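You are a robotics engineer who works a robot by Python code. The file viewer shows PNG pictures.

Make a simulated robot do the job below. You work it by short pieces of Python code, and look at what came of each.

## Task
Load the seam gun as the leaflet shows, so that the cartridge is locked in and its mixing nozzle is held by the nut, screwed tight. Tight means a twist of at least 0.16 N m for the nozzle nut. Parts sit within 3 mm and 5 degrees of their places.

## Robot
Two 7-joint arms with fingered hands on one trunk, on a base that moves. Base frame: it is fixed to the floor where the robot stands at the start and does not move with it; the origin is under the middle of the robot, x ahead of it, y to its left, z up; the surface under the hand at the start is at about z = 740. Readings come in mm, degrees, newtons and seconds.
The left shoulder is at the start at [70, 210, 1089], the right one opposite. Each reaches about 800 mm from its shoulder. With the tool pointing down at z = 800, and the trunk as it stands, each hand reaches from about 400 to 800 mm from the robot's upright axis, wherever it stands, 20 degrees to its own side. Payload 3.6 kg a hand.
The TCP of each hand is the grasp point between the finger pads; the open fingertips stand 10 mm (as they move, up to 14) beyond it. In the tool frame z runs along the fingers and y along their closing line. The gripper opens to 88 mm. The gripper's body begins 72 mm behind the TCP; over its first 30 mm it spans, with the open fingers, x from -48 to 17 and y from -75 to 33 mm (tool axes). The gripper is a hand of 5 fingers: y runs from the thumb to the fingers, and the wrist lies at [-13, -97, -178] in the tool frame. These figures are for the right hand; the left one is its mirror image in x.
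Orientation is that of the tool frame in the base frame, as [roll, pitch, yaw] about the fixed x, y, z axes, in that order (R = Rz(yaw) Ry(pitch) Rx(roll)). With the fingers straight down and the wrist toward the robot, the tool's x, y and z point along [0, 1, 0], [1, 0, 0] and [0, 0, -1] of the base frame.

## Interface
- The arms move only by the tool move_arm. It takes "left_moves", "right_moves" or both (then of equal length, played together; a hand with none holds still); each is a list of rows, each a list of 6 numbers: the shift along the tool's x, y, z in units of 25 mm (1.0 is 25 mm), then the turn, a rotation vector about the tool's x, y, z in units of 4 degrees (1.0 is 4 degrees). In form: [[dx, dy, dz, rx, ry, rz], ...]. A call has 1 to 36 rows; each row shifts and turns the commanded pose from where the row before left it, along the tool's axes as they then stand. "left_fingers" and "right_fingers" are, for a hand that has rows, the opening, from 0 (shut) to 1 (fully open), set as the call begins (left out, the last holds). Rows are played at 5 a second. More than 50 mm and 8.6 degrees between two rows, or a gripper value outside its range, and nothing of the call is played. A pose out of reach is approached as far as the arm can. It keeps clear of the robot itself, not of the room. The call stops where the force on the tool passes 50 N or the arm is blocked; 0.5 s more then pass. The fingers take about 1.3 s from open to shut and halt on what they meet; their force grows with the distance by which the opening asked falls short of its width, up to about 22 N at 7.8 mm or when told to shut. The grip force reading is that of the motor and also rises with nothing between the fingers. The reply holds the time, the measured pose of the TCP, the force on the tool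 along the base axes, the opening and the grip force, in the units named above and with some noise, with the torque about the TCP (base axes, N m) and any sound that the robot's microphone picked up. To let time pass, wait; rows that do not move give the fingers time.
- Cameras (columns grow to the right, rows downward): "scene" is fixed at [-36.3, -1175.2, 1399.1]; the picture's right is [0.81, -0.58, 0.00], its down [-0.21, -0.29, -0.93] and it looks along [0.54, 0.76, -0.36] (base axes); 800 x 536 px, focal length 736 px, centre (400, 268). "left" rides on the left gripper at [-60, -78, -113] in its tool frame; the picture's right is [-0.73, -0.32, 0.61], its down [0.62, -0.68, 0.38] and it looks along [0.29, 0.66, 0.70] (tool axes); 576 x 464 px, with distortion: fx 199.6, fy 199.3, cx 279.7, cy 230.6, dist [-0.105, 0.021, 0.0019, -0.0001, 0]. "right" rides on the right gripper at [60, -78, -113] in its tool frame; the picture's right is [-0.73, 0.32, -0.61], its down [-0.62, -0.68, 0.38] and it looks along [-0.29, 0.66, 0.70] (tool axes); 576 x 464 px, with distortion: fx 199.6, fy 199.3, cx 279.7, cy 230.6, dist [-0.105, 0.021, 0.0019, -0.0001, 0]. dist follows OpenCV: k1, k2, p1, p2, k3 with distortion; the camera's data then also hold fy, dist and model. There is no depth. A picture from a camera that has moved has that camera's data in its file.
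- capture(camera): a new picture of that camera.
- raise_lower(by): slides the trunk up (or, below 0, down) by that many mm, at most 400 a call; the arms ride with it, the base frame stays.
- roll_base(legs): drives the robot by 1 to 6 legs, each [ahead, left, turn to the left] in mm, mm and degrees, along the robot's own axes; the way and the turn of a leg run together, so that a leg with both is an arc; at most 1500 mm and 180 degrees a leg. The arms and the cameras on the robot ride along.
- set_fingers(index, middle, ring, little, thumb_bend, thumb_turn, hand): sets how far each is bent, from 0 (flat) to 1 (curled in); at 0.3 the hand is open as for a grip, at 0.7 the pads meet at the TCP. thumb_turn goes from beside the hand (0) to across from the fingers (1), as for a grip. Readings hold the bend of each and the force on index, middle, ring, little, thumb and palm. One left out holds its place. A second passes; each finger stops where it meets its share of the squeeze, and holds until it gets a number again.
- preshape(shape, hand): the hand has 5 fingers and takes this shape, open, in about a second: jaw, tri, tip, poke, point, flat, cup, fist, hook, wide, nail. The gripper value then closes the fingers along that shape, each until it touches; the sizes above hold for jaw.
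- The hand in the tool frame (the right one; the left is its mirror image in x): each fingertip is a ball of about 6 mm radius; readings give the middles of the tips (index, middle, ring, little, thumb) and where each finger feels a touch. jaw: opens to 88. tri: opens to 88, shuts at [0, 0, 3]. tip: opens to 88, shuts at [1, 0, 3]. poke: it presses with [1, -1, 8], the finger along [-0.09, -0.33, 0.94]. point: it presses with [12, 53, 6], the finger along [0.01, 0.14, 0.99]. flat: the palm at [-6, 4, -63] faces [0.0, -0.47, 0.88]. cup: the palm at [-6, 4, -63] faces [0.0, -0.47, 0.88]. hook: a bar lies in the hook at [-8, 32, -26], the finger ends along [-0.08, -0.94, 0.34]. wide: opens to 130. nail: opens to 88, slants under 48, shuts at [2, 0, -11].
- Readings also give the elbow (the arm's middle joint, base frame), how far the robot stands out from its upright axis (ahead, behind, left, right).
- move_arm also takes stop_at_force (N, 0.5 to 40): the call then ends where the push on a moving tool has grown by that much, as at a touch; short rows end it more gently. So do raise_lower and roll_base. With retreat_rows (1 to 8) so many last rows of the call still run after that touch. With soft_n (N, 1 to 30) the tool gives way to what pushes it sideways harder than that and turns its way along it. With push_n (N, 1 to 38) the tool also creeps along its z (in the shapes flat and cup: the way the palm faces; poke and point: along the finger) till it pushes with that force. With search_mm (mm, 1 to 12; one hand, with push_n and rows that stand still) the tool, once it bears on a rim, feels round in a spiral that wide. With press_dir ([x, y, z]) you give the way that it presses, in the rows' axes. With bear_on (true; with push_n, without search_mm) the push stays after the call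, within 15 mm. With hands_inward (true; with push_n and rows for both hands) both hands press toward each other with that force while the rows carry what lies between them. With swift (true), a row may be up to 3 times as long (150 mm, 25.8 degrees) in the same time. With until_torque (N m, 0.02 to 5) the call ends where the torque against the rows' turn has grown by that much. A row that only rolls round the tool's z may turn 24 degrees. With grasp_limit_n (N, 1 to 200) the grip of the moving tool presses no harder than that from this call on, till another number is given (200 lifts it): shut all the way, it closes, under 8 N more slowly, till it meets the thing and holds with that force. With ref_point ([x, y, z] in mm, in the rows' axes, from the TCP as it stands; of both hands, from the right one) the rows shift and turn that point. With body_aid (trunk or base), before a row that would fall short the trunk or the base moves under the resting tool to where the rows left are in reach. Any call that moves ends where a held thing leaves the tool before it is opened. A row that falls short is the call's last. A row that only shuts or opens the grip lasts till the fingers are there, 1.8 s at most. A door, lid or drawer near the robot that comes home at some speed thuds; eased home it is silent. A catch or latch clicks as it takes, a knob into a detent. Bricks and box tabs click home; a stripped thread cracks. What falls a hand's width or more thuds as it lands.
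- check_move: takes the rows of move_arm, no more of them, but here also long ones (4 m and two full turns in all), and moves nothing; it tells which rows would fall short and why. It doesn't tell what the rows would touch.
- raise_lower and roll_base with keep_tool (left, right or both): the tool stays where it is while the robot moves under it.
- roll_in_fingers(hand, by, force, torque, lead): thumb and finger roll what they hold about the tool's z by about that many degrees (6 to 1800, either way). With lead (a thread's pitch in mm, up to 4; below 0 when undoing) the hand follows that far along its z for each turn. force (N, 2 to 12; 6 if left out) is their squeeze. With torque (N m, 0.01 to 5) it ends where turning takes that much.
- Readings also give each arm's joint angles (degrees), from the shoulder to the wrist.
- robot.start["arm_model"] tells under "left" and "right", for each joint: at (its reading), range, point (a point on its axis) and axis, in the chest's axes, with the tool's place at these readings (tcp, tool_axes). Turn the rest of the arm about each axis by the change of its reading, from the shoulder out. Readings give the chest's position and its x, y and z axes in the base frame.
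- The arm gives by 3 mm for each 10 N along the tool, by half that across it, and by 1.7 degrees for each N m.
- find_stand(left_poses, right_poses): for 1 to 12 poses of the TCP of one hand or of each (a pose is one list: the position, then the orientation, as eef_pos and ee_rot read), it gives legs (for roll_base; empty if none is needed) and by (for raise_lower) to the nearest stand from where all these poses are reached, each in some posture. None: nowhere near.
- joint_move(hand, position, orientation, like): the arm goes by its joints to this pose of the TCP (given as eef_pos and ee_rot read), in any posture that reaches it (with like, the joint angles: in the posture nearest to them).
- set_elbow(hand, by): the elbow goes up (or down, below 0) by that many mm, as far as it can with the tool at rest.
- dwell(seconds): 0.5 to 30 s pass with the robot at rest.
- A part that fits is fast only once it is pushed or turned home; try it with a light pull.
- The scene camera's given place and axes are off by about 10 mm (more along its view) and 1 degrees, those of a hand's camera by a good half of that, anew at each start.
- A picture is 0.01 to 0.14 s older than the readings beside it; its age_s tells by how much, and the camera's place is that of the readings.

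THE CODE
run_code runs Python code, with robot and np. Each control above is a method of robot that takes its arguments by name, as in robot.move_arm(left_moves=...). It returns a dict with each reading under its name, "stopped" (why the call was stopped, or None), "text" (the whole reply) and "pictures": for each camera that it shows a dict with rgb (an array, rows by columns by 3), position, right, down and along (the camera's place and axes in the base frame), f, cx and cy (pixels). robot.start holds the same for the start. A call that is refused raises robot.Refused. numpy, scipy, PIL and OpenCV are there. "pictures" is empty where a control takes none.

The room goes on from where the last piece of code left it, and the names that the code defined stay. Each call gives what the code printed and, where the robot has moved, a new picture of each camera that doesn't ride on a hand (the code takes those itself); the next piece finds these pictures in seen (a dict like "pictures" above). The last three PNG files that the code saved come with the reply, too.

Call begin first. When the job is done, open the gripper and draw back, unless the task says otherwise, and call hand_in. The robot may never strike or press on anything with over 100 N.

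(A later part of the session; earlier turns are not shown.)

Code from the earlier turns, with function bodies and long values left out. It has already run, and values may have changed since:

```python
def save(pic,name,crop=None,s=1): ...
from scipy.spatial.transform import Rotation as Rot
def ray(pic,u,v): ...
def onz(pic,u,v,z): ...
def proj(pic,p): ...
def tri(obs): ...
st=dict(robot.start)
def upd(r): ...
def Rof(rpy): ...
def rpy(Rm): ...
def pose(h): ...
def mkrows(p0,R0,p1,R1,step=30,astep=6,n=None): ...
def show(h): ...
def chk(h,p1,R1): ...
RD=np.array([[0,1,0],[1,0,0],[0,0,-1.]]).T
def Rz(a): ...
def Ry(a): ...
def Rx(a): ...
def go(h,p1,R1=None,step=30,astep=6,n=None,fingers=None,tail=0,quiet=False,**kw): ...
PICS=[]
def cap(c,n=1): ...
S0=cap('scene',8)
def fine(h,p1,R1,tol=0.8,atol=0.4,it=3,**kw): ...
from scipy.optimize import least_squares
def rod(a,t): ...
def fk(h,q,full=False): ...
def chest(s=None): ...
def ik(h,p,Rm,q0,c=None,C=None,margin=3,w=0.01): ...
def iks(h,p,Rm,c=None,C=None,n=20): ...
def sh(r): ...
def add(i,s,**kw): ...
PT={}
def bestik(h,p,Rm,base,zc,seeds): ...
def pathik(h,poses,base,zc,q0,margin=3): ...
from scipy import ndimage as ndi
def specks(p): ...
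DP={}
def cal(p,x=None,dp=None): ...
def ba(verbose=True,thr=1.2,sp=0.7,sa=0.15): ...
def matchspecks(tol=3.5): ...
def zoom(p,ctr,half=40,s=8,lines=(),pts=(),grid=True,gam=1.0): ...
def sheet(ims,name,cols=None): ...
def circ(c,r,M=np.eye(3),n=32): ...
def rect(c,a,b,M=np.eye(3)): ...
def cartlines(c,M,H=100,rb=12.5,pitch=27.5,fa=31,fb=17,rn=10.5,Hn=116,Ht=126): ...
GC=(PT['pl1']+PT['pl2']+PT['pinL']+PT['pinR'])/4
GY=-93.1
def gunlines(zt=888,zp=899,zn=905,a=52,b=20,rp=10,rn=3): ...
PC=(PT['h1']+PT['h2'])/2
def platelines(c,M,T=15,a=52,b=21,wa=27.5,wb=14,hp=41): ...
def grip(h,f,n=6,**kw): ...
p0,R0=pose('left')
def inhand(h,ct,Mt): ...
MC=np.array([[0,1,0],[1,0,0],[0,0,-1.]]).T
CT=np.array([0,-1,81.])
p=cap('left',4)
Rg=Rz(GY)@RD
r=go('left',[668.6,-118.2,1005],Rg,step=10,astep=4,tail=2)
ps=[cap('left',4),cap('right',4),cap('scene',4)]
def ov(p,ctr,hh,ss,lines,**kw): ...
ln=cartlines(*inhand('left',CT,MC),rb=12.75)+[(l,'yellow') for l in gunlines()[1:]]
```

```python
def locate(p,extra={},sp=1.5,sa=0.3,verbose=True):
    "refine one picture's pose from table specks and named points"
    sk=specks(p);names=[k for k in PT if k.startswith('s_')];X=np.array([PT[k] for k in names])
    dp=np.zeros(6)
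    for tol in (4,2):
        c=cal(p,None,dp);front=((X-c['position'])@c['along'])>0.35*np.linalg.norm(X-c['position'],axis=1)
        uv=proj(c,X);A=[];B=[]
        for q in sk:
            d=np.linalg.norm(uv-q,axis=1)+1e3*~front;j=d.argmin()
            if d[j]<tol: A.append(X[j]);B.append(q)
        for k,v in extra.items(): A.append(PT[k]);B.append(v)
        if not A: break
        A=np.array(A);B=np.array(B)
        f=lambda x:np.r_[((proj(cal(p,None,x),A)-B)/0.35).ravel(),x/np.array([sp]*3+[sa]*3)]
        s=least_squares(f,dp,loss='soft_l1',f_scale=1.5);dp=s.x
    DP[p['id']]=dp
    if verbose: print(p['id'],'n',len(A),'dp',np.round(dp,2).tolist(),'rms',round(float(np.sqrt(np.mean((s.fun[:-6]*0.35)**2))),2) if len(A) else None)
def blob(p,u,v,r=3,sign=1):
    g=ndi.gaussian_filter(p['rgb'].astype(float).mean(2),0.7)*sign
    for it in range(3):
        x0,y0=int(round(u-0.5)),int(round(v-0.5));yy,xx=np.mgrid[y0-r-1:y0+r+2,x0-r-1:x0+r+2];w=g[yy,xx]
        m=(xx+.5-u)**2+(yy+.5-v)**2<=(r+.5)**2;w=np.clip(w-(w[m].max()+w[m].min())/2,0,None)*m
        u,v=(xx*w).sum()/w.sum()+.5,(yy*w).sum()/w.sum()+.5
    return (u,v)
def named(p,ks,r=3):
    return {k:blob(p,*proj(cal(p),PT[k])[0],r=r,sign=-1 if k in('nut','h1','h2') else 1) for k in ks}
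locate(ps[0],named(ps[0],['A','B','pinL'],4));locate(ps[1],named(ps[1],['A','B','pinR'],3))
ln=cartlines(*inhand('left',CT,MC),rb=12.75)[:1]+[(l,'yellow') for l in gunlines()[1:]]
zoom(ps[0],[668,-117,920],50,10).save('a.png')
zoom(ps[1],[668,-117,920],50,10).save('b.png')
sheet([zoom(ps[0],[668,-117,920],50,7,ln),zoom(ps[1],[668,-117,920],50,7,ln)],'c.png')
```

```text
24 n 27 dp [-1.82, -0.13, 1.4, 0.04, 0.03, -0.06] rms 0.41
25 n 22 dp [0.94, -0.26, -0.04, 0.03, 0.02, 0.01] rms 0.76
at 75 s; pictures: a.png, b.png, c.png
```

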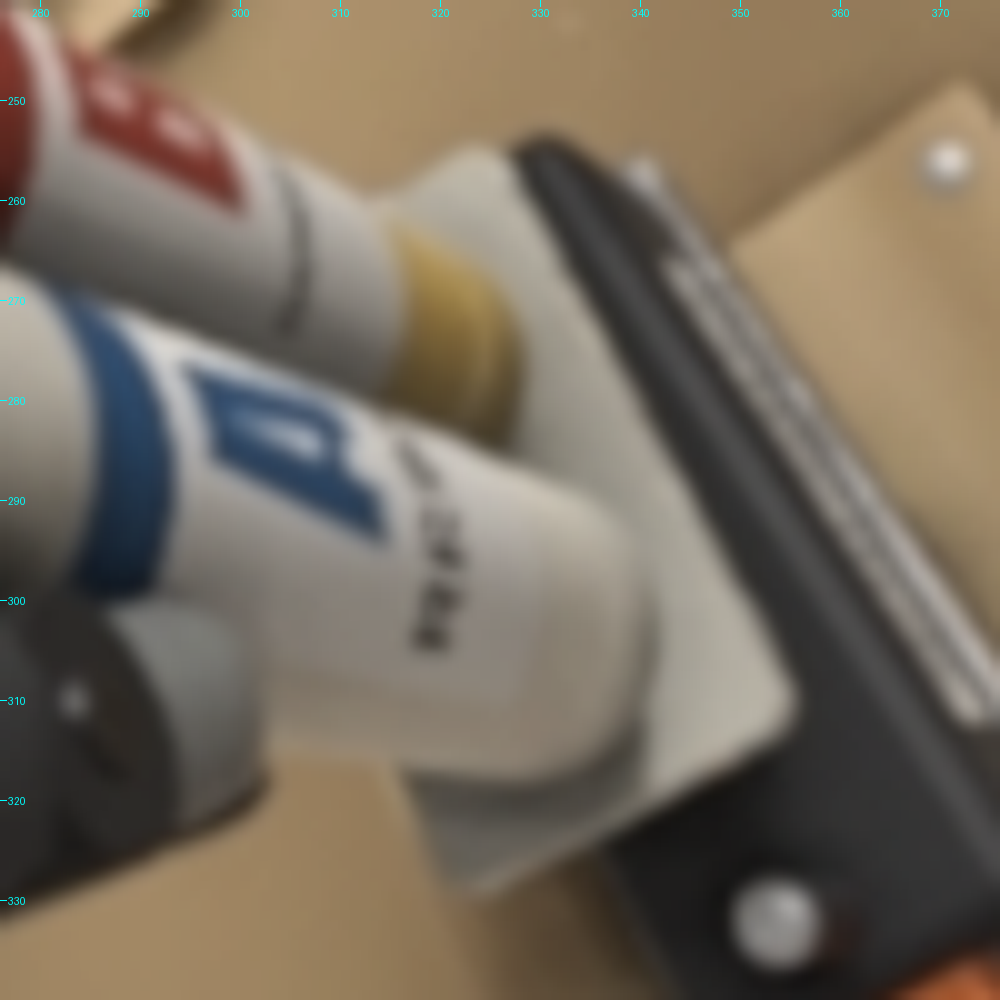

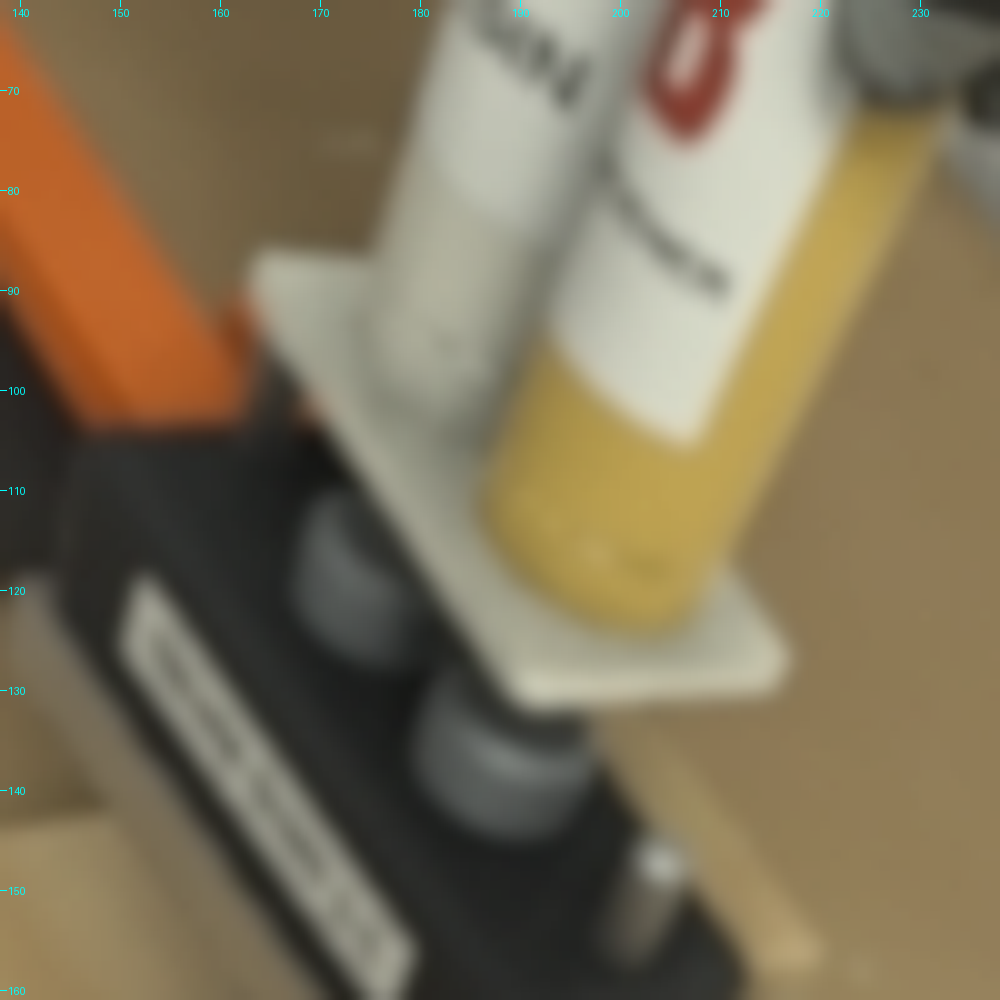

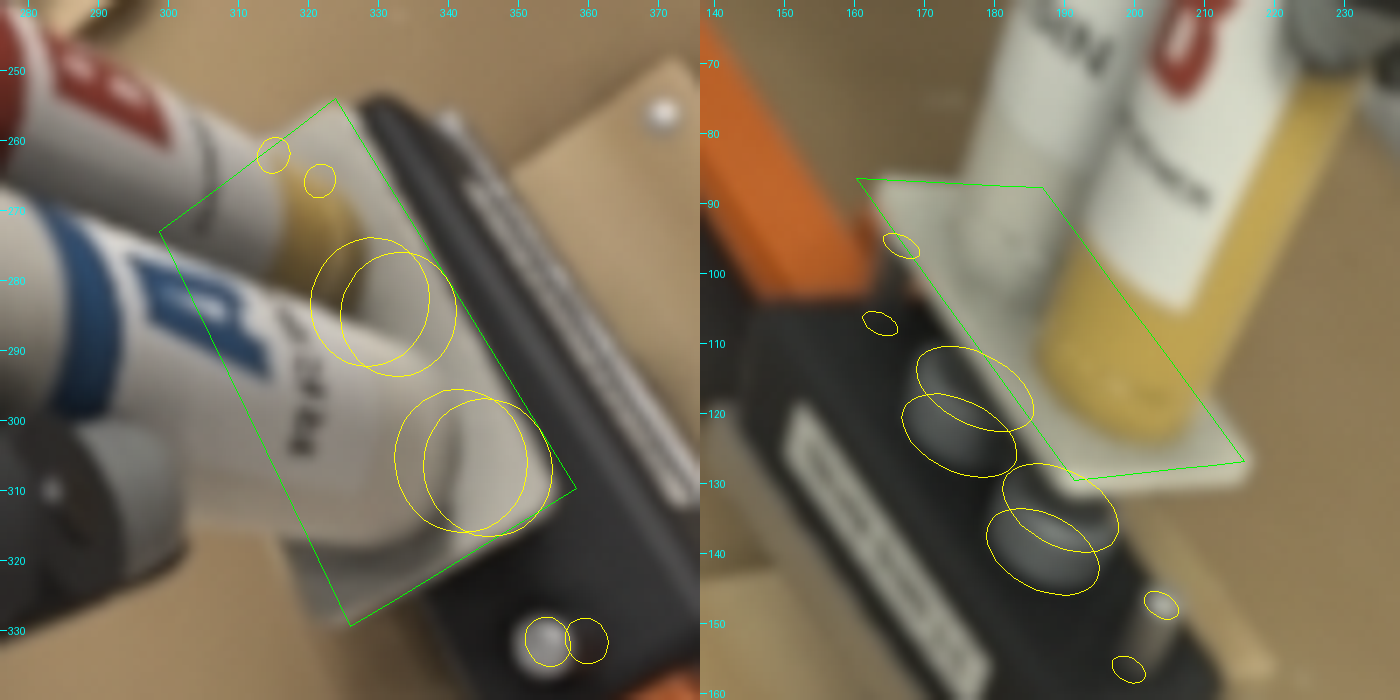

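```python
def snap(p,uv,nrm,rng=3.5):
    img=p.setdefault('f32',ndi.gaussian_filter(p['rgb'].astype(float),(0.5,0.5,0)))
    t=np.arange(-rng-1,rng+1.01,0.25);out=[];qual=[]
    for q,n in zip(uv,nrm):
        tg=np.array([-n[1],n[0]]);pr=0
        for o in (-1,0,1):
            xy=q+o*tg+t[:,None]*n-0.5
            pr=pr+np.stack([ndi.map_coordinates(img[...,k],[xy[:,1],xy[:,0]],order=1,mode='nearest') for k in range(3)],1)/3
        g=np.linalg.norm(pr[8:]-pr[:-8],axis=1);tt=t[4:-4]
        j=g.argmax();lo=max(0,j-5);w=np.clip(g[lo:j+6]-0.8*g[j],0,None)
        out.append(q+n*(w@tt[lo:j+6])/w.sum());qual.append(g[j] if 0<j<len(g)-1 else 0)
    return np.array(out),np.array(qual)
def seg(A,B,t0=0.1,t1=0.9,n=8):
    A=np.array(A,float);B=np.array(B,float);t=np.linspace(t0,t1,n)[:,None];return A+t*(B-A),np.tile((B-A)/np.linalg.norm(B-A),(n,1))
def cylsil(c,r,z0,z1,side,campos,n=8,r1=None):
    d=np.array(campos[:2])-c[:2];Ld=np.linalg.norm(d);a=np.arctan2(d[1],d[0])+side*np.arccos(r/Ld)
    r1=r if r1 is None else r1
    return seg([c[0]+r*np.cos(a),c[1]+r*np.sin(a),z0],[c[0]+r1*np.cos(a),c[1]+r1*np.sin(a),z1],0,1,n)
def arc(c,r,a0,a1,n=8):
    a=np.radians(np.linspace(a0,a1,n));return np.array(c)+np.c_[r*np.cos(a),r*np.sin(a),0*a],np.c_[-np.sin(a),np.cos(a),0*a]
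def fitmodel(edges,c0,M0,par0=(),sig=(5,5,5,4,4,6),psig=(),rngs=(3.5,2.5,2),minq=8):
    "edges(par,camposfn)-> list of (pic,(pts,tangents)) in model frame"
    c0=np.array(c0,float);x=np.r_[np.zeros(6),par0];x00=x.copy()
    def geo(x):
        c=c0+x[:3];M=Rot.from_rotvec(np.radians(x[3:6])).as_matrix()@M0;out=[]
        for p,(X,T) in edges(x[6:],lambda p:M.T@(cal(p)['position']-c)):
            cp=cal(p);uv=proj(cp,c+X@M.T);t=proj(cp,c+(X+0.3*T)@M.T)-uv;t/=np.linalg.norm(t,axis=1)[:,None]
            out.append((p,uv,np.c_[-t[:,1],t[:,0]]))
        return out,c,M
    for rg in rngs:
        G=geo(x)[0];tg=[snap(p,uv,n,rg) for p,uv,n in G]
        f=lambda x:np.r_[np.concatenate([((uv-t)*n).sum(1)*(q>minq)/0.5 for (p,uv,n),(t,q) in zip(geo(x)[0],tg)]),(x-x00)/np.r_[sig,psig]]
        s=least_squares(f,x,loss='soft_l1',f_scale=1);x=s.x
    G,c,M=geo(x)
    print('edge res',[(p['id'],round(float(np.median(((uv-t)*n).sum(1))),1),int((q>minq).sum())) for (p,uv,n),(t,q) in zip(G,tg)])
    print('c',c.round(2).tolist(),'rpy',rpy(M).round(2).tolist(),'par',x[6:].round(2).tolist(),'sd',np.sqrt(np.diag(np.linalg.inv(s.jac.T@s.jac))).round(2).tolist())
    return c,M,x[6:]
def cart_edges(pl,pr):
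    def e(par,cam):
        a,b,T,rb=par;h=13.6
        return [(pl,seg([-a,-b,0],[a,-b,0])),(pl,seg([-a,-b,0],[-a,b,0])),(pl,seg([-a,b,T],[a,b,T],0.04,0.15,4)),(pl,seg([a,-b,T],[a,b,T],0.1,0.35,4)),
          (pl,cylsil(np.array([h,0]),rb,15,55,1,cam(pl))),(pl,cylsil(np.array([-h,0]),rb,25,42,-1,cam(pl),4)),
          (pr,seg([-a,-b,0],[a,-b,0],0.2,0.9)),(pr,seg([a,-b,0],[a,b,0])),(pr,seg([-a,-b,T],[-a,b,T],0.12,0.4,4)),(pr,seg([a,b,T],[-a,b,T],0.04,0.14,3)),
          (pr,cylsil(np.array([-h,0]),rb,15,65,-1,cam(pr))),(pr,cylsil(np.array([h,0]),rb,15,55,1,cam(pr)))]
    return e
c,M,par=fitmodel(cart_edges(ps[0],ps[1]),*inhand('left',CT,MC),par0=[31,17,3,12.75],psig=[1,1,.5,.5])
ln=cartlines(c,M,fa=par[0],fb=par[1],rb=par[3])
sheet([zoom(ps[0],[668,-117,940],70,5,ln),zoom(ps[1],[668,-117,940],70,5,ln)],'c.png')
print(GC,M[:,2]*57.3)
```

```text
edge res [(24, 0.1, 8), (24, 0.1, 8), (24, -0.1, 4), (24, 0.0, 4), (24, -0.3, 6), (24, 0.1, 3), (25, -0.1, 8), (25, 0.1, 8), (25, 0.1, 4), (25, -0.1, 3), (25, -0.1, 8), (25, -0.0, 8)]
c [669.05, -117.76, 922.17] rpy [-0.45, -0.1, -96.0] par [31.29, 18.12, 4.18, 13.12] sd [0.17, 0.14, 0.37, 0.3, 0.33, 0.37, 0.21, 0.21, 0.58, 0.11]
[ 668.6 -117.2    0. ] [ 0.5  0.1 57.3]
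at 75 s; pictures: c.png
```

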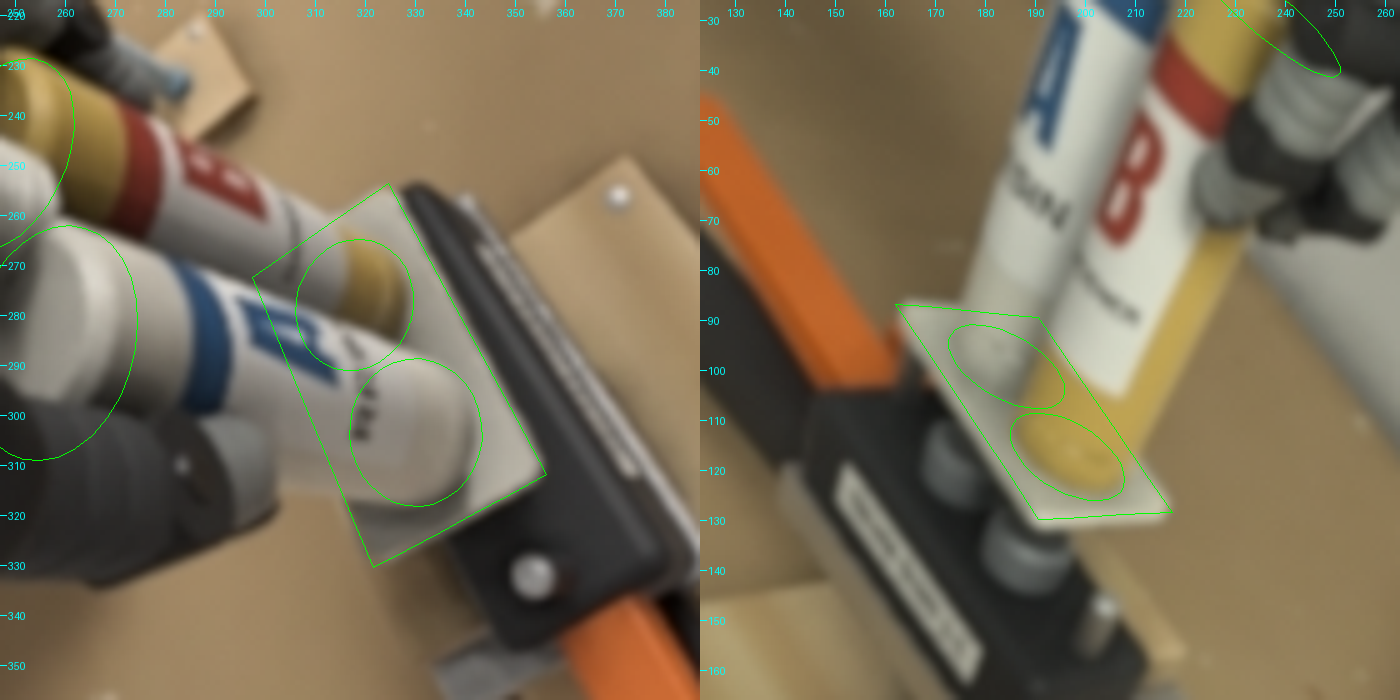

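```python
def objmove(h,c,M,c1,M1,**kw):
    "move hand so that held object pose (c,M) goes to (c1,M1)"
    p0,R0=pose(h);D=M1@M.T
    return go(h,np.array(c1)+D@(p0-c),D@R0,**kw)
def relpose(h,c,M):
    p0,R0=pose(h);return R0.T@(c-p0),R0.T@M
CT,MC=relpose('left',c,M)
r=objmove('left',c,M,GC+[0,0,903.5],Rz(GY),step=4,stop_at_force=2.5,tail=2);sh(r)
def meas_cart():
    ps=[cap('left',3),cap('right',3)]
    locate(ps[0],named(ps[0],['A','B','pinL'],4));locate(ps[1],named(ps[1],['A','B','pinR'],3))
    c,M,pp=fitmodel(cart_edges(ps[0],ps[1]),*inhand('left',CT,MC),par0=par,psig=[.2,.2,.2,.2])
    ln=cartlines(c,M,fa=par[0],fb=par[1],rb=par[3])[:1]
    sheet([zoom(ps[0],[668,-117,915],58,6,ln),zoom(ps[1],[668,-117,915],58,6,ln)],'c.png')
    return c,M
c,M=meas_cart()
```

```text
left pos [ 666.9 -121.4  985.8] rot [180.   -0.4  -0.5] F [ 0.7  0.3 -1.3] M [0.0, -0.01, 0.0] w 41.0 gf 18.0 ff [10.8, 11.2, 0.0, 0.0, 17.6, 0.0] stop None t 77.1
27 n 26 dp [-1.87, -0.36, 1.05, 0.11, 0.01, -0.18] rms 0.43
28 n 23 dp [0.83, -0.38, -0.19, 0.02, 0.03, -0.0] rms 0.72
edge res [(27, 0.2, 8), (27, 0.1, 8), (27, 0.4, 3), (27, -0.2, 4), (27, 0.1, 6), (27, 0.1, 4), (28, -0.3, 8), (28, 0.2, 8), (28, -0.0, 4), (28, 0.0, 3), (28, -0.0, 8), (28, 0.1, 8)]
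c [669.05, -118.99, 902.94] rpy [0.53, 0.43, -93.28] par [31.25, 18.17, 4.23, 12.97] sd [0.17, 0.13, 0.24, 0.31, 0.35, 0.39, 0.12, 0.13, 0.2, 0.11]
at 77 s; pictures: scene, c.png
```

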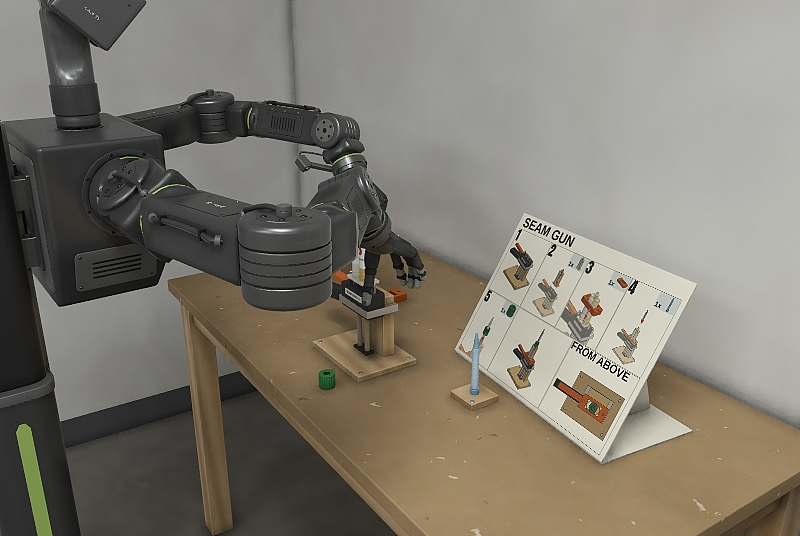

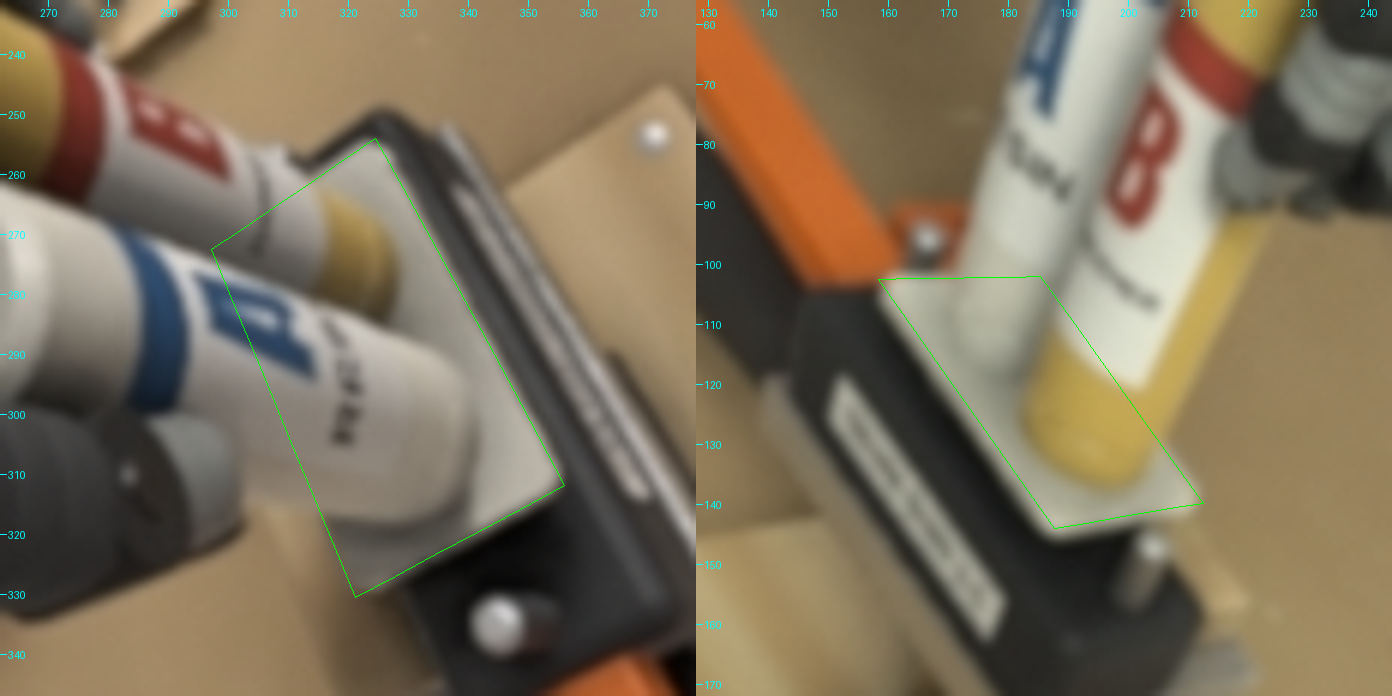

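```python
def rel(h,dp,drot=None,n=1,tail=2,**kw):
    p0,R0=pose(h)
    return go(h,p0+np.array(dp,float),(R0 if drot is None else drot@R0),n=n,tail=tail,**kw)
def held(h,ct,mt):
    c,M=inhand(h,ct,mt);print('held at',c,rpy(M));return c,M
CT,MC=relpose('left',c,M)
r=rel('left',[-0.3,1.5,-1.5],stop_at_force=2.5);held('left',CT,MC);print(st['left_mean force'])
c,M=meas_cart()
```

```text
left pos [ 666.8 -119.3  982.7] rot [180.   -0.3  -0.6] F [-0.1  0.1 -0.9] M [-0.02, 0.0, -0.01] w 41.0 gf 17.9 ff [10.7, 11.2, 0.1, 0.0, 17.7, 0.0] stop None t 77.9
held at [ 668.8 -116.9  899.8] [  0.4   0.4 -93.4]
[0.21, 0.16, -1.31]
29 n 26 dp [-1.16, 0.61, 1.35, 0.07, -0.0, -0.12] rms 0.42
30 n 23 dp [1.02, -0.4, -0.05, 0.02, 0.01, 0.0] rms 0.72
edge res [(29, 0.2, 8), (29, 0.1, 8), (29, 0.1, 3), (29, -0.2, 4), (29, -0.0, 5), (29, 0.0, 4), (30, -0.4, 8), (30, 0.1, 8), (30, -0.0, 4), (30, -0.1, 3), (30, -0.1, 8), (30, 0.0, 8)]
c [668.81, -117.89, 901.04] rpy [0.18, 0.16, -93.09] par [31.25, 18.13, 4.22, 12.96] sd [0.17, 0.14, 0.24, 0.31, 0.33, 0.41, 0.12, 0.13, 0.19, 0.12]
at 78 s; pictures: scene, c.png
```

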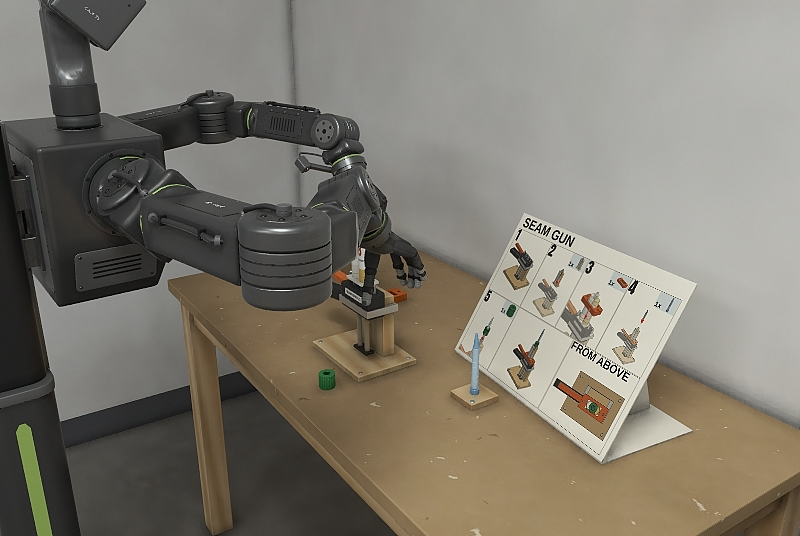

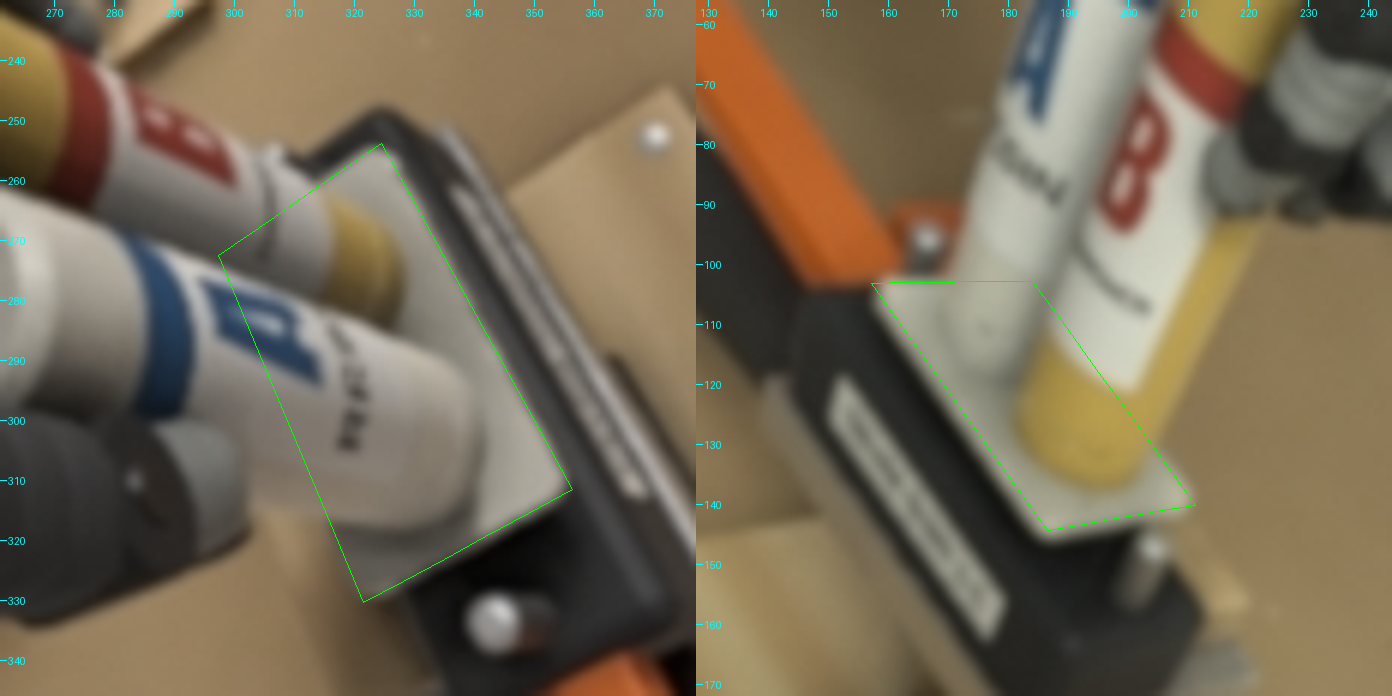

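```python
CT,MC=relpose('left',c,M)
r=rel('left',[-0.1,0.4,-5],n=5,stop_at_force=3);held('left',CT,MC);print(st.get('left_mean force'));sh(r)
if not r['stopped']:
    r=rel('left',[0,0,-11],n=11,stop_at_force=3);held('left',CT,MC);print(st.get('left_mean force'));sh(r)
c,M=meas_cart()
```

```text
left pos [ 664.9 -117.4  979. ] rot [-179.9   -0.4   -0.4] F [-0.1 -0.2 -1.5] M [0.0, -0.01, 0.03] w 41.0 gf 17.7 ff [10.8, 11.4, 0.1, 0.1, 17.3, 0.1] stop None t 79.4
held at [ 667.1 -115.8  897.3] [  0.3   0.3 -92.9]
[0.05, -0.11, -0.91]
left pos [ 666.7 -118.2  970.8] rot [-180.    -0.4   -0.4] F [ 0.1 -0.4 -0.7] M [0.03, -0.01, -0.01] w 41.0 gf 17.8 ff [10.7, 11.3, 0.1, 0.0, 17.8, 0.1] stop stopped in row 13 (left hand): the force on the tool changed by as much as was asked; the commanded pose now lies on the row's line, as far along as the tool got t 82.4
held at [ 668.9 -116.8  889.1] [  0.3   0.2 -92.9]
[0.92, -1.01, 1.94]
31 n 25 dp [-1.46, -0.46, 1.29, 0.19, -0.02, -0.11] rms 0.44
32 n 22 dp [1.42, -0.09, 0.31, 0.02, -0.07, 0.02] rms 0.85
edge res [(31, 0.1, 8), (31, -0.1, 8), (31, -0.0, 4), (31, -0.0, 4), (31, -0.0, 7), (31, 0.6, 4), (32, -0.3, 8), (32, 0.0, 6), (32, 0.1, 4), (32, -0.2, 3), (32, -0.0, 8), (32, 0.1, 8)]
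c [669.01, -116.42, 889.14] rpy [-0.28, 0.14, -93.57] par [31.12, 18.22, 4.24, 13.12] sd [0.15, 0.13, 0.25, 0.31, 0.33, 0.38, 0.13, 0.13, 0.2, 0.11]
at 82 s; pictures: scene, c.png
```

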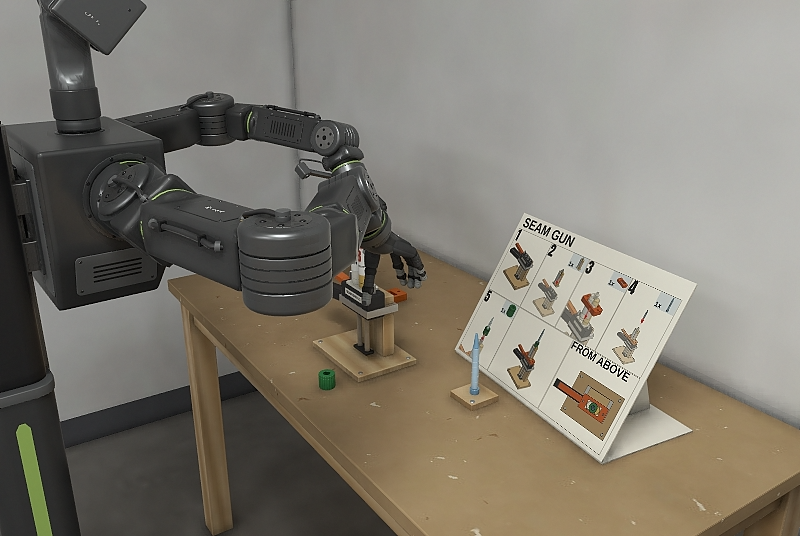

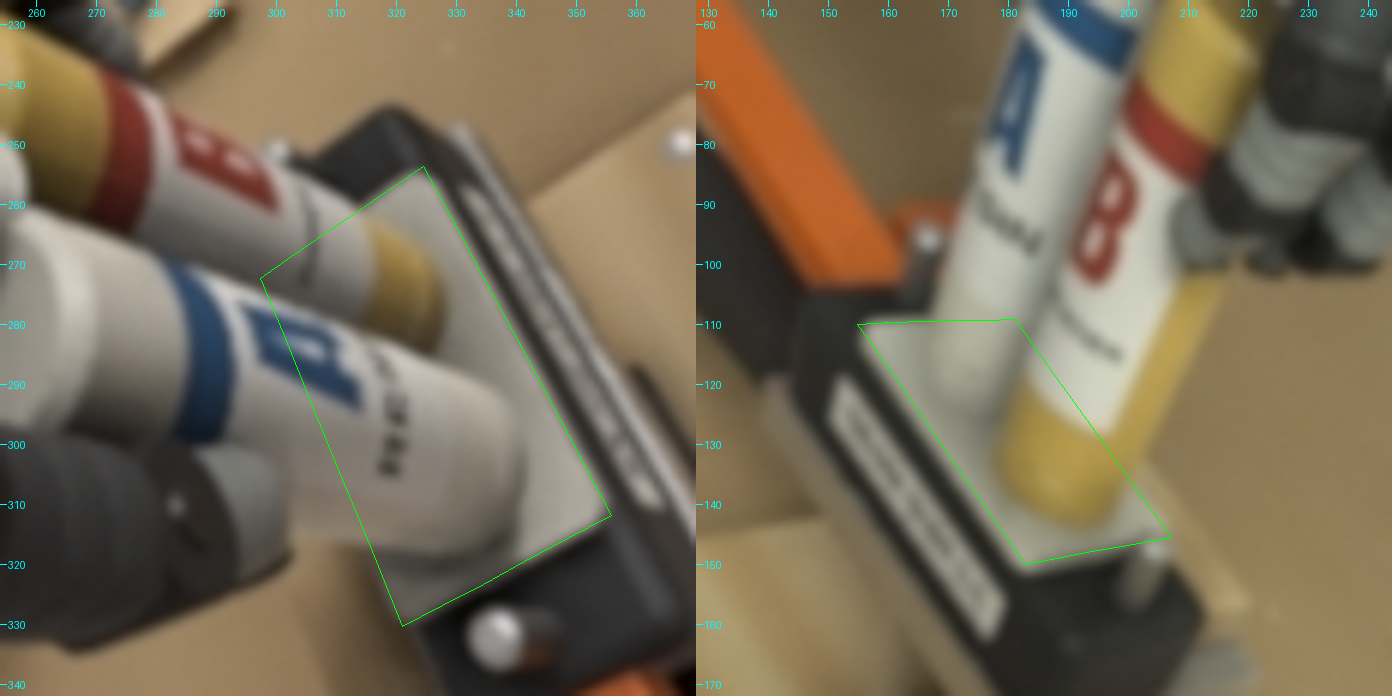

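```python
r=upd(robot.move_arm(left_moves=[[0]*6]*10,push_n=8));show('left');sh(r);print(st.get('left_mean force'))
print([l for l in r['text'].split('\n') if not l.startswith(('left_','right_'))])
c,M=meas_cart()
```

```text
left pos [ 667.3 -117.2  970.8] rot [179.8  -0.3  -0.5] F [-0.5 -1.3  6.8] M [-0.04, -0.02, 0.06] w 40.4 gf 17.7 ff [10.3, 12.8, 0.0, 0.0, 18.5, 0.0] stop None t 84.6
[0.28, -0.53, 6.04]
['time_s: 84.6', "left joints allow a turn about the tool's z of: [50.0, -140.0]", 'trunk travel left (down, up): [-675.0, 265.0]', 'robot x, y, heading: [176.3, -30.8, 0.1]', 'stands out: [549.0, 267.0, 336.0, 584.0]', 'chest position: [181.1, -31.4, 1139.5]', 'chest axes: [[1.0, 0.0022, -0.0018], [-0.0022, 1.0, 0.0013], [0.0018, -0.0012, 1.0]]']
33 n 25 dp [-1.0, 1.41, -0.11, 0.15, 0.07, -0.14] rms 0.44
34 n 22 dp [1.27, -0.08, 0.13, 0.02, -0.03, 0.03] rms 0.88
edge res [(33, 0.1, 8), (33, -0.1, 8), (33, -0.0, 4), (33, -0.1, 4), (33, -0.1, 7), (33, 0.5, 4), (34, -0.3, 8), (34, 0.1, 7), (34, -0.0, 4), (34, -0.2, 3), (34, -0.2, 8), (34, 0.1, 8)]
c [668.92, -116.53, 889.4] rpy [-0.41, 0.25, -93.67] par [31.08, 18.2, 4.21, 13.09] sd [0.16, 0.13, 0.25, 0.31, 0.34, 0.39, 0.13, 0.12, 0.2, 0.11]
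at 85 s; pictures: scene, c.png
```

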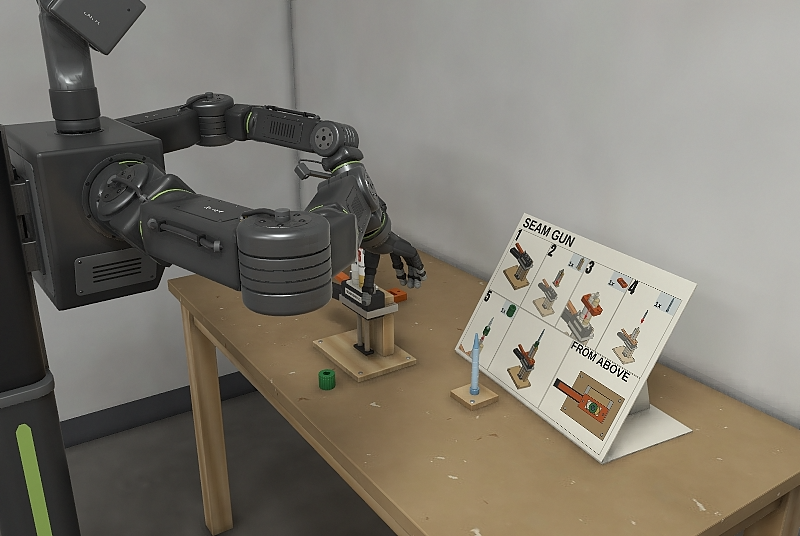

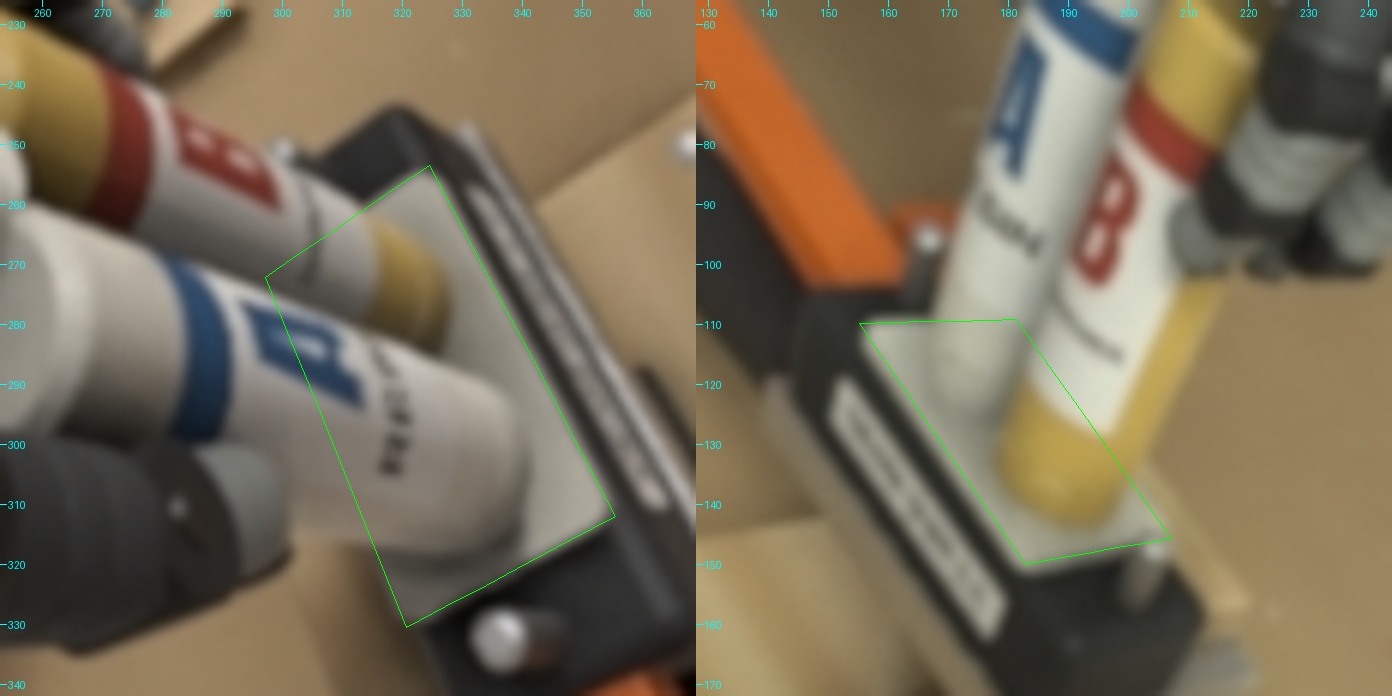

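```python
r=rel('left',[0,0,1.2],n=1)
r=grip('left',0.62,5)
r=grip('left',0.9,4)
r=rel('left',[0,0,95],n=10,tail=0,stop_at_force=4);sh(r)
r=go('left',[640,150,1120],Rz(-30)@RD);sh(r)
r=go('right',[600,-330,1130],RD);sh(r)
q=cap('scene',4);print(q['id'])
zoom(q,[668,-117,940],60,8).save('a.png')
```

```text
left pos [ 667.1 -117.4  971. ] rot [179.8  -0.3  -0.5] F [1.5 0.1 4.3] M [-0.03, 0.02, 0.02] w 39.9 gf 17.5 ff [10.0, 12.6, 0.0, 0.0, 18.4, 0.0] stop None t 85.3
left pos [ 667.4 -117.1  970.9] rot [-180.    -0.4   -0.6] F [ 0.   0.7 -0.4] M [0.05, 0.0, 0.01] w 55.5 gf 0.1 ff [0.0, 0.1, 0.0, 0.0, 0.0, 0.0] stop None t 87.7
[[-6.6, 34.0, 3.8], [6.8, 33.6, 4.3], [20.7, -6.3, -47.1], [30.2, -7.0, -52.6], [0.0, -35.1, 1.6]]
left pos [ 667.4 -117.1  970.9] rot [-180.    -0.4   -0.6] F [ 0.6 -0.3 -0.2] M [-0.02, -0.01, -0.01] w 79.9 gf 0.1 ff [0.0, 0.0, 0.0, 0.0, 0.0, 0.1] stop None t 89.1
[[-7.7, 45.9, 3.8], [7.3, 45.1, 3.4], [20.5, -5.9, -47.0], [30.2, -7.0, -52.6], [-0.4, -46.2, 2.0]]
left pos [ 668.2 -117.6 1062.9] rot [-180.    -0.4   -0.6] F [0.1 0.  1.3] M [-0.03, 0.0, 0.0] w 79.9 gf 0.0 ff [0.0, 0.1, 0.1, 0.0, 0.0, 0.0] stop None t 93.4
left pos [ 637.   149.4 1122.3] rot [179.7   0.   60.1] F [ 1.1  0.2 -0.4] M [-0.01, -0.01, 0.04] w 79.9 gf 0.0 ff [0.1, 0.1, 0.0, 0.0, 0.1, 0.1] stop None t 96.1
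right pos [ 597.9 -329.5 1132.6] rot [179.8  -0.1  90.1] F [ 0.5 -0.9  0.3] M [-0.01, 0.01, 0.0] w 87.7 gf 0.1 ff [0.1, 0.1, 0.0, 0.0, 0.0, 0.0] stop None t 97.8
35
at 98 s; pictures: scene, a.png
```

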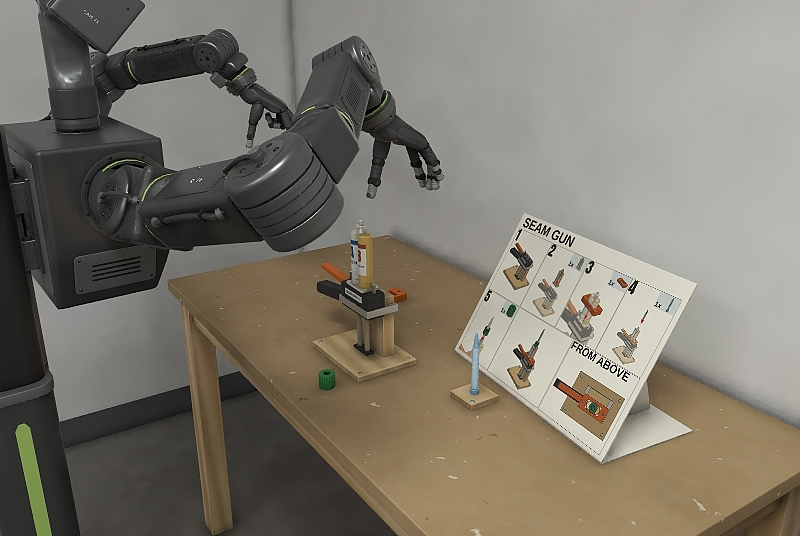

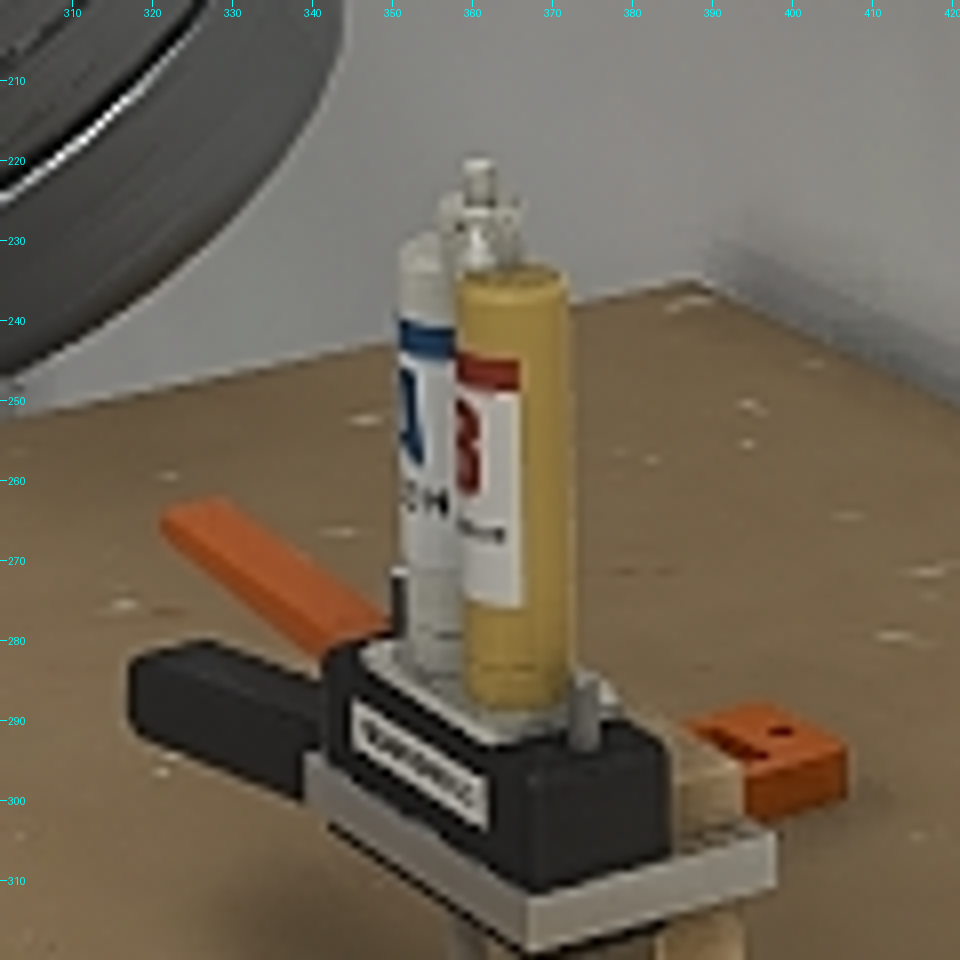

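```python
AL=20
Rpick=Rz(-90)@RD@Ry(AL); Rplace=Rz(GY+90)@RD@Ry(AL)
def linkpts(h,q,base,zc):
    P_,R_,pts,axs=fk(h,q,True);c=np.array([base[0],base[1],zc]);C=Rz(base[2]);return c+pts@C.T
def segdist(a,b,p):
    t=np.clip((p-a)@(b-a)/((b-a)@(b-a)),0,1);return np.linalg.norm(a+t*(b-a)-p)
print('lever tip',tri([(cal(PICS[14]),411,433),(cal(PICS[3]),78,131),(cal(PICS[15]),346.5,317)]))
obst=[np.array([678,55,935.]),np.array([668,-117,1015.])]
poses=[([740,150,1050],Rz(-45)@RD),([829,85,950],Rpick),([829,85,850],Rpick),([829,85,752],Rpick)]
for base,zc in [((180,350,0),1140),((180,450,0),1140),((220,450,0),1140),((220,450,0),1060),((230,520,0),1100),((230,450,-15),1100)]:
    print(base,zc)
    for q,e in pathik('right',poses,base,zc,[120,50,-115,90,-95,65,-100]):
        pts=linkpts('right',q,base,zc)
        print('  ',q,e,'elbow',pts[3],'clear',[round(min(segdist(pts[3],pts[5],o),segdist(pts[1],pts[3],o))) for o in obst])
```

```text
lever tip (array([674.8,  30.2, 890.4]), [array([ 0.5, -0.3]), array([ 0.2, -0. ]), array([-0.2, -0.1])])
(180, 350, 0) 1140
   [131, 30, -131, 100, -94, 78, -73] 0.0 elbow [ 468.3    5.7 1308. ] clear [327, 351]
   [112, 22, -136, 74, -99, 77, -32] 0.0 elbow [ 525.8   43.9 1231. ] clear [227, 278]
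   [100, 19, -138, 69, -103, 70, -26] 0.0 elbow [ 543.    58.6 1171.3] clear [153, 246]
   [86, 13, -139, 55, -106, 64, -25] 0.0 elbow [ 548.5   89.6 1098. ] clear [108, 244]
(180, 450, 0) 1140
   [132, 45, -131, 101, -101, 78, -84] 0.0 elbow [ 432.6   38.7 1282.2] clear [335, 363]
   [110, 35, -133, 74, -107, 75, -41] 0.0 elbow [ 501.6   81.5 1212.5] clear [223, 291]
   [98, 32, -134, 68, -111, 67, -35] 0.0 elbow [ 518.8   95.2 1158.8] clear [155, 266]
   [84, 26, -134, 54, -113, 59, -32] 0.0 elbow [ 528.8  124.3 1091.2] clear [113, 268]
(220, 450, 0) 1140
   [140, 48, -137, 111, -101, 78, -80] 0.0 elbow [ 444.8   25.4 1295.6] clear [337, 362]
   [117, 39, -138, 87, -108, 75, -34] 0.0 elbow [ 520.4   62.2 1235.5] clear [232, 290]
   [104, 36, -140, 82, -113, 68, -26] 0.0 elbow [ 544.2   74.9 1182.1] clear [157, 258]
   [90, 30, -140, 70, -117, 60, -21] 0.0 elbow [ 562.5  102.8 1118.8] clear [115, 253]
(220, 450, 0) 1060
   [152, 42, -142, 105, -88, 78, -89] 0.0 elbow [ 419.9   48.2 1261.8] clear [332, 361]
   [129, 36, -144, 87, -98, 76, -41] 0.0 elbow [ 502.6   73.6 1205.1] clear [223, 287]
   [117, 36, -144, 87, -106, 70, -32] 0.0 elbow [ 528.    73.6 1157.2] clear [153, 254]
   [103, 33, -144, 80, -112, 64, -24] 0.0 elbow [ 552.4   87.3 1098.1] clear [103, 240]
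(230, 520, 0) 1100
   [150, 56, -144, 108, -99, 78, -94] 0.7 elbow [ 410.3   65.4 1249.7] clear [327, 363]
   [125, 46, -144, 86, -106, 72, -45] 0.0 elbow [ 495.3  101.3 1210.9] clear [226, 300]
   [112, 45, -144, 84, -113, 65, -35] 0.0 elbow [ 518.4  105.3 1164.9] clear [157, 273]
   [97, 40, -144, 75, -117, 57, -28] 0.0 elbow [ 544.4  126.  1107.6] clear [116, 269]
(230, 450, -15) 1100
   [130, 30, -121, 97, -95, 78, -88] 0.0 elbow [ 421.4   45.  1268.2] clear [332, 361]
   [111, 19, -126, 72, -103, 77, -45] 0.0 elbow [ 494.9   81.3 1191.8] clear [221, 287]
   [101, 17, -129, 69, -109, 71, -37] 0.0 elbow [ 510.9   86.9 1140.3] clear [153, 260]
   [89, 12, -132, 59, -113, 64, -34] 0.0 elbow [ 523.6  109.8 1076.3] clear [111, 261]
at 98 s; pictures: none, as the robot has not moved
```

```python
def inter2(a,b):
    (o1,d1),(o2,d2)=a,b;t=np.linalg.solve(np.c_[d1[:2],-d2[:2]],(o2-o1)[:2]);return (o1+t[0]*d1)[:2]
print('room corner',inter2(ray(cal(S0),296,150),ray(cal(PICS[17]),70,139)),inter2(ray(cal(S0),296,150),ray(cal(PICS[4]),180,25)))
print('table corner',onz(cal(S0),168,280,739),onz(cal(S0),387,235,739),'leg foot',onz(cal(S0),218,533,0))
print('skirting',onz(cal(S0),10,466,0),onz(cal(S0),240,398,0))
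print(st['stands out'])
```

```text
room corner [1228.1 1152.1] [1305.2 1295. ]
table corner [510.7 517.4 739. ] [1156.   488.5  739. ] leg foot [542.2 445.3   0. ]
skirting [ 138.2 1129.8    0. ] [ 904.7 1082.6    0. ]
[520.0, 267.0, 536.0, 576.0]
at 98 s; pictures: none, as the robot has not moved
```

```python
r=upd(robot.roll_base(legs=[[0,340,0]])); print(r['stopped'],st['robot x, y, heading']);sh(r)
r=upd(robot.preshape(shape='tri',hand='right'));print(st['right_fingertips'])
r=go('right',[730,90,1070],Rz(-45)@RD,step=20,astep=5);sh(r)
r=go('right',[829,85,950],Rpick,step=20,astep=5,fingers=0.75);sh(r)
r=go('right',[829,85,810],Rpick,step=15,tail=2);sh(r)
print(st['right_joint angles'],st['right_elbow'],st['right_fingertips'])
p=cap('right',4);locate(p,named(p,['h1','h2']))
PL=dict(T=16,a=50,b=22,wa=27.3,wb=14)
zoom(p,[280,250],140,4,platelines(PC,Rz(0),**PL)).save('a.png')
```

```text
None [178.1, 308.5, -0.1]
[[7.3, 49.0, 2.3], [-7.5, 50.2, 2.9], [-20.4, -5.4, -43.0], [-29.6, -8.0, -46.7], [-0.2, -49.4, 0.8]]
right pos [ 730.5   90.5 1068.8] rot [179.9  -0.1  45.1] F [ 0.  -0.3 -0.5] M [0.02, -0.03, 0.03] w 86.1 gf 0.0 ff [0.0, 0.1, 0.1, 0.0, 0.0, 0.1] stop None t 104.2
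right pos [827.4  83.  953.1] rot [179.8 -20.   -0.1] F [ 0.2  0.1 -0.1] M [0.02, 0.0, -0.01] w 67.2 gf 0.0 ff [0.0, 0.1, 0.1, 0.0, 0.1, 0.1] stop None t 106.7
right pos [830.1  83.4 809.5] rot [179.8 -20.   -0.1] F [-0.1  0.1 -0.4] M [0.0, 0.03, -0.01] w 67.2 gf 0.1 ff [0.0, 0.0, 0.1, 0.0, 0.1, 0.0] stop None t 109.3
[95.3, 12.1, -138.4, 63.9, -102.3, 70.3, -22.8] [554.9, 51.0, 1140.1] [[6.5, 37.8, 2.6], [-8.5, 38.7, 3.4], [-20.8, -6.1, -46.4], [-29.7, -7.4, -52.3], [0.0, -40.4, 2.8]]
36 n 13 dp [-0.97, 0.58, 0.29, 0.06, 0.13, 0.03] rms 0.39
at 109 s; pictures: scene, a.png
```

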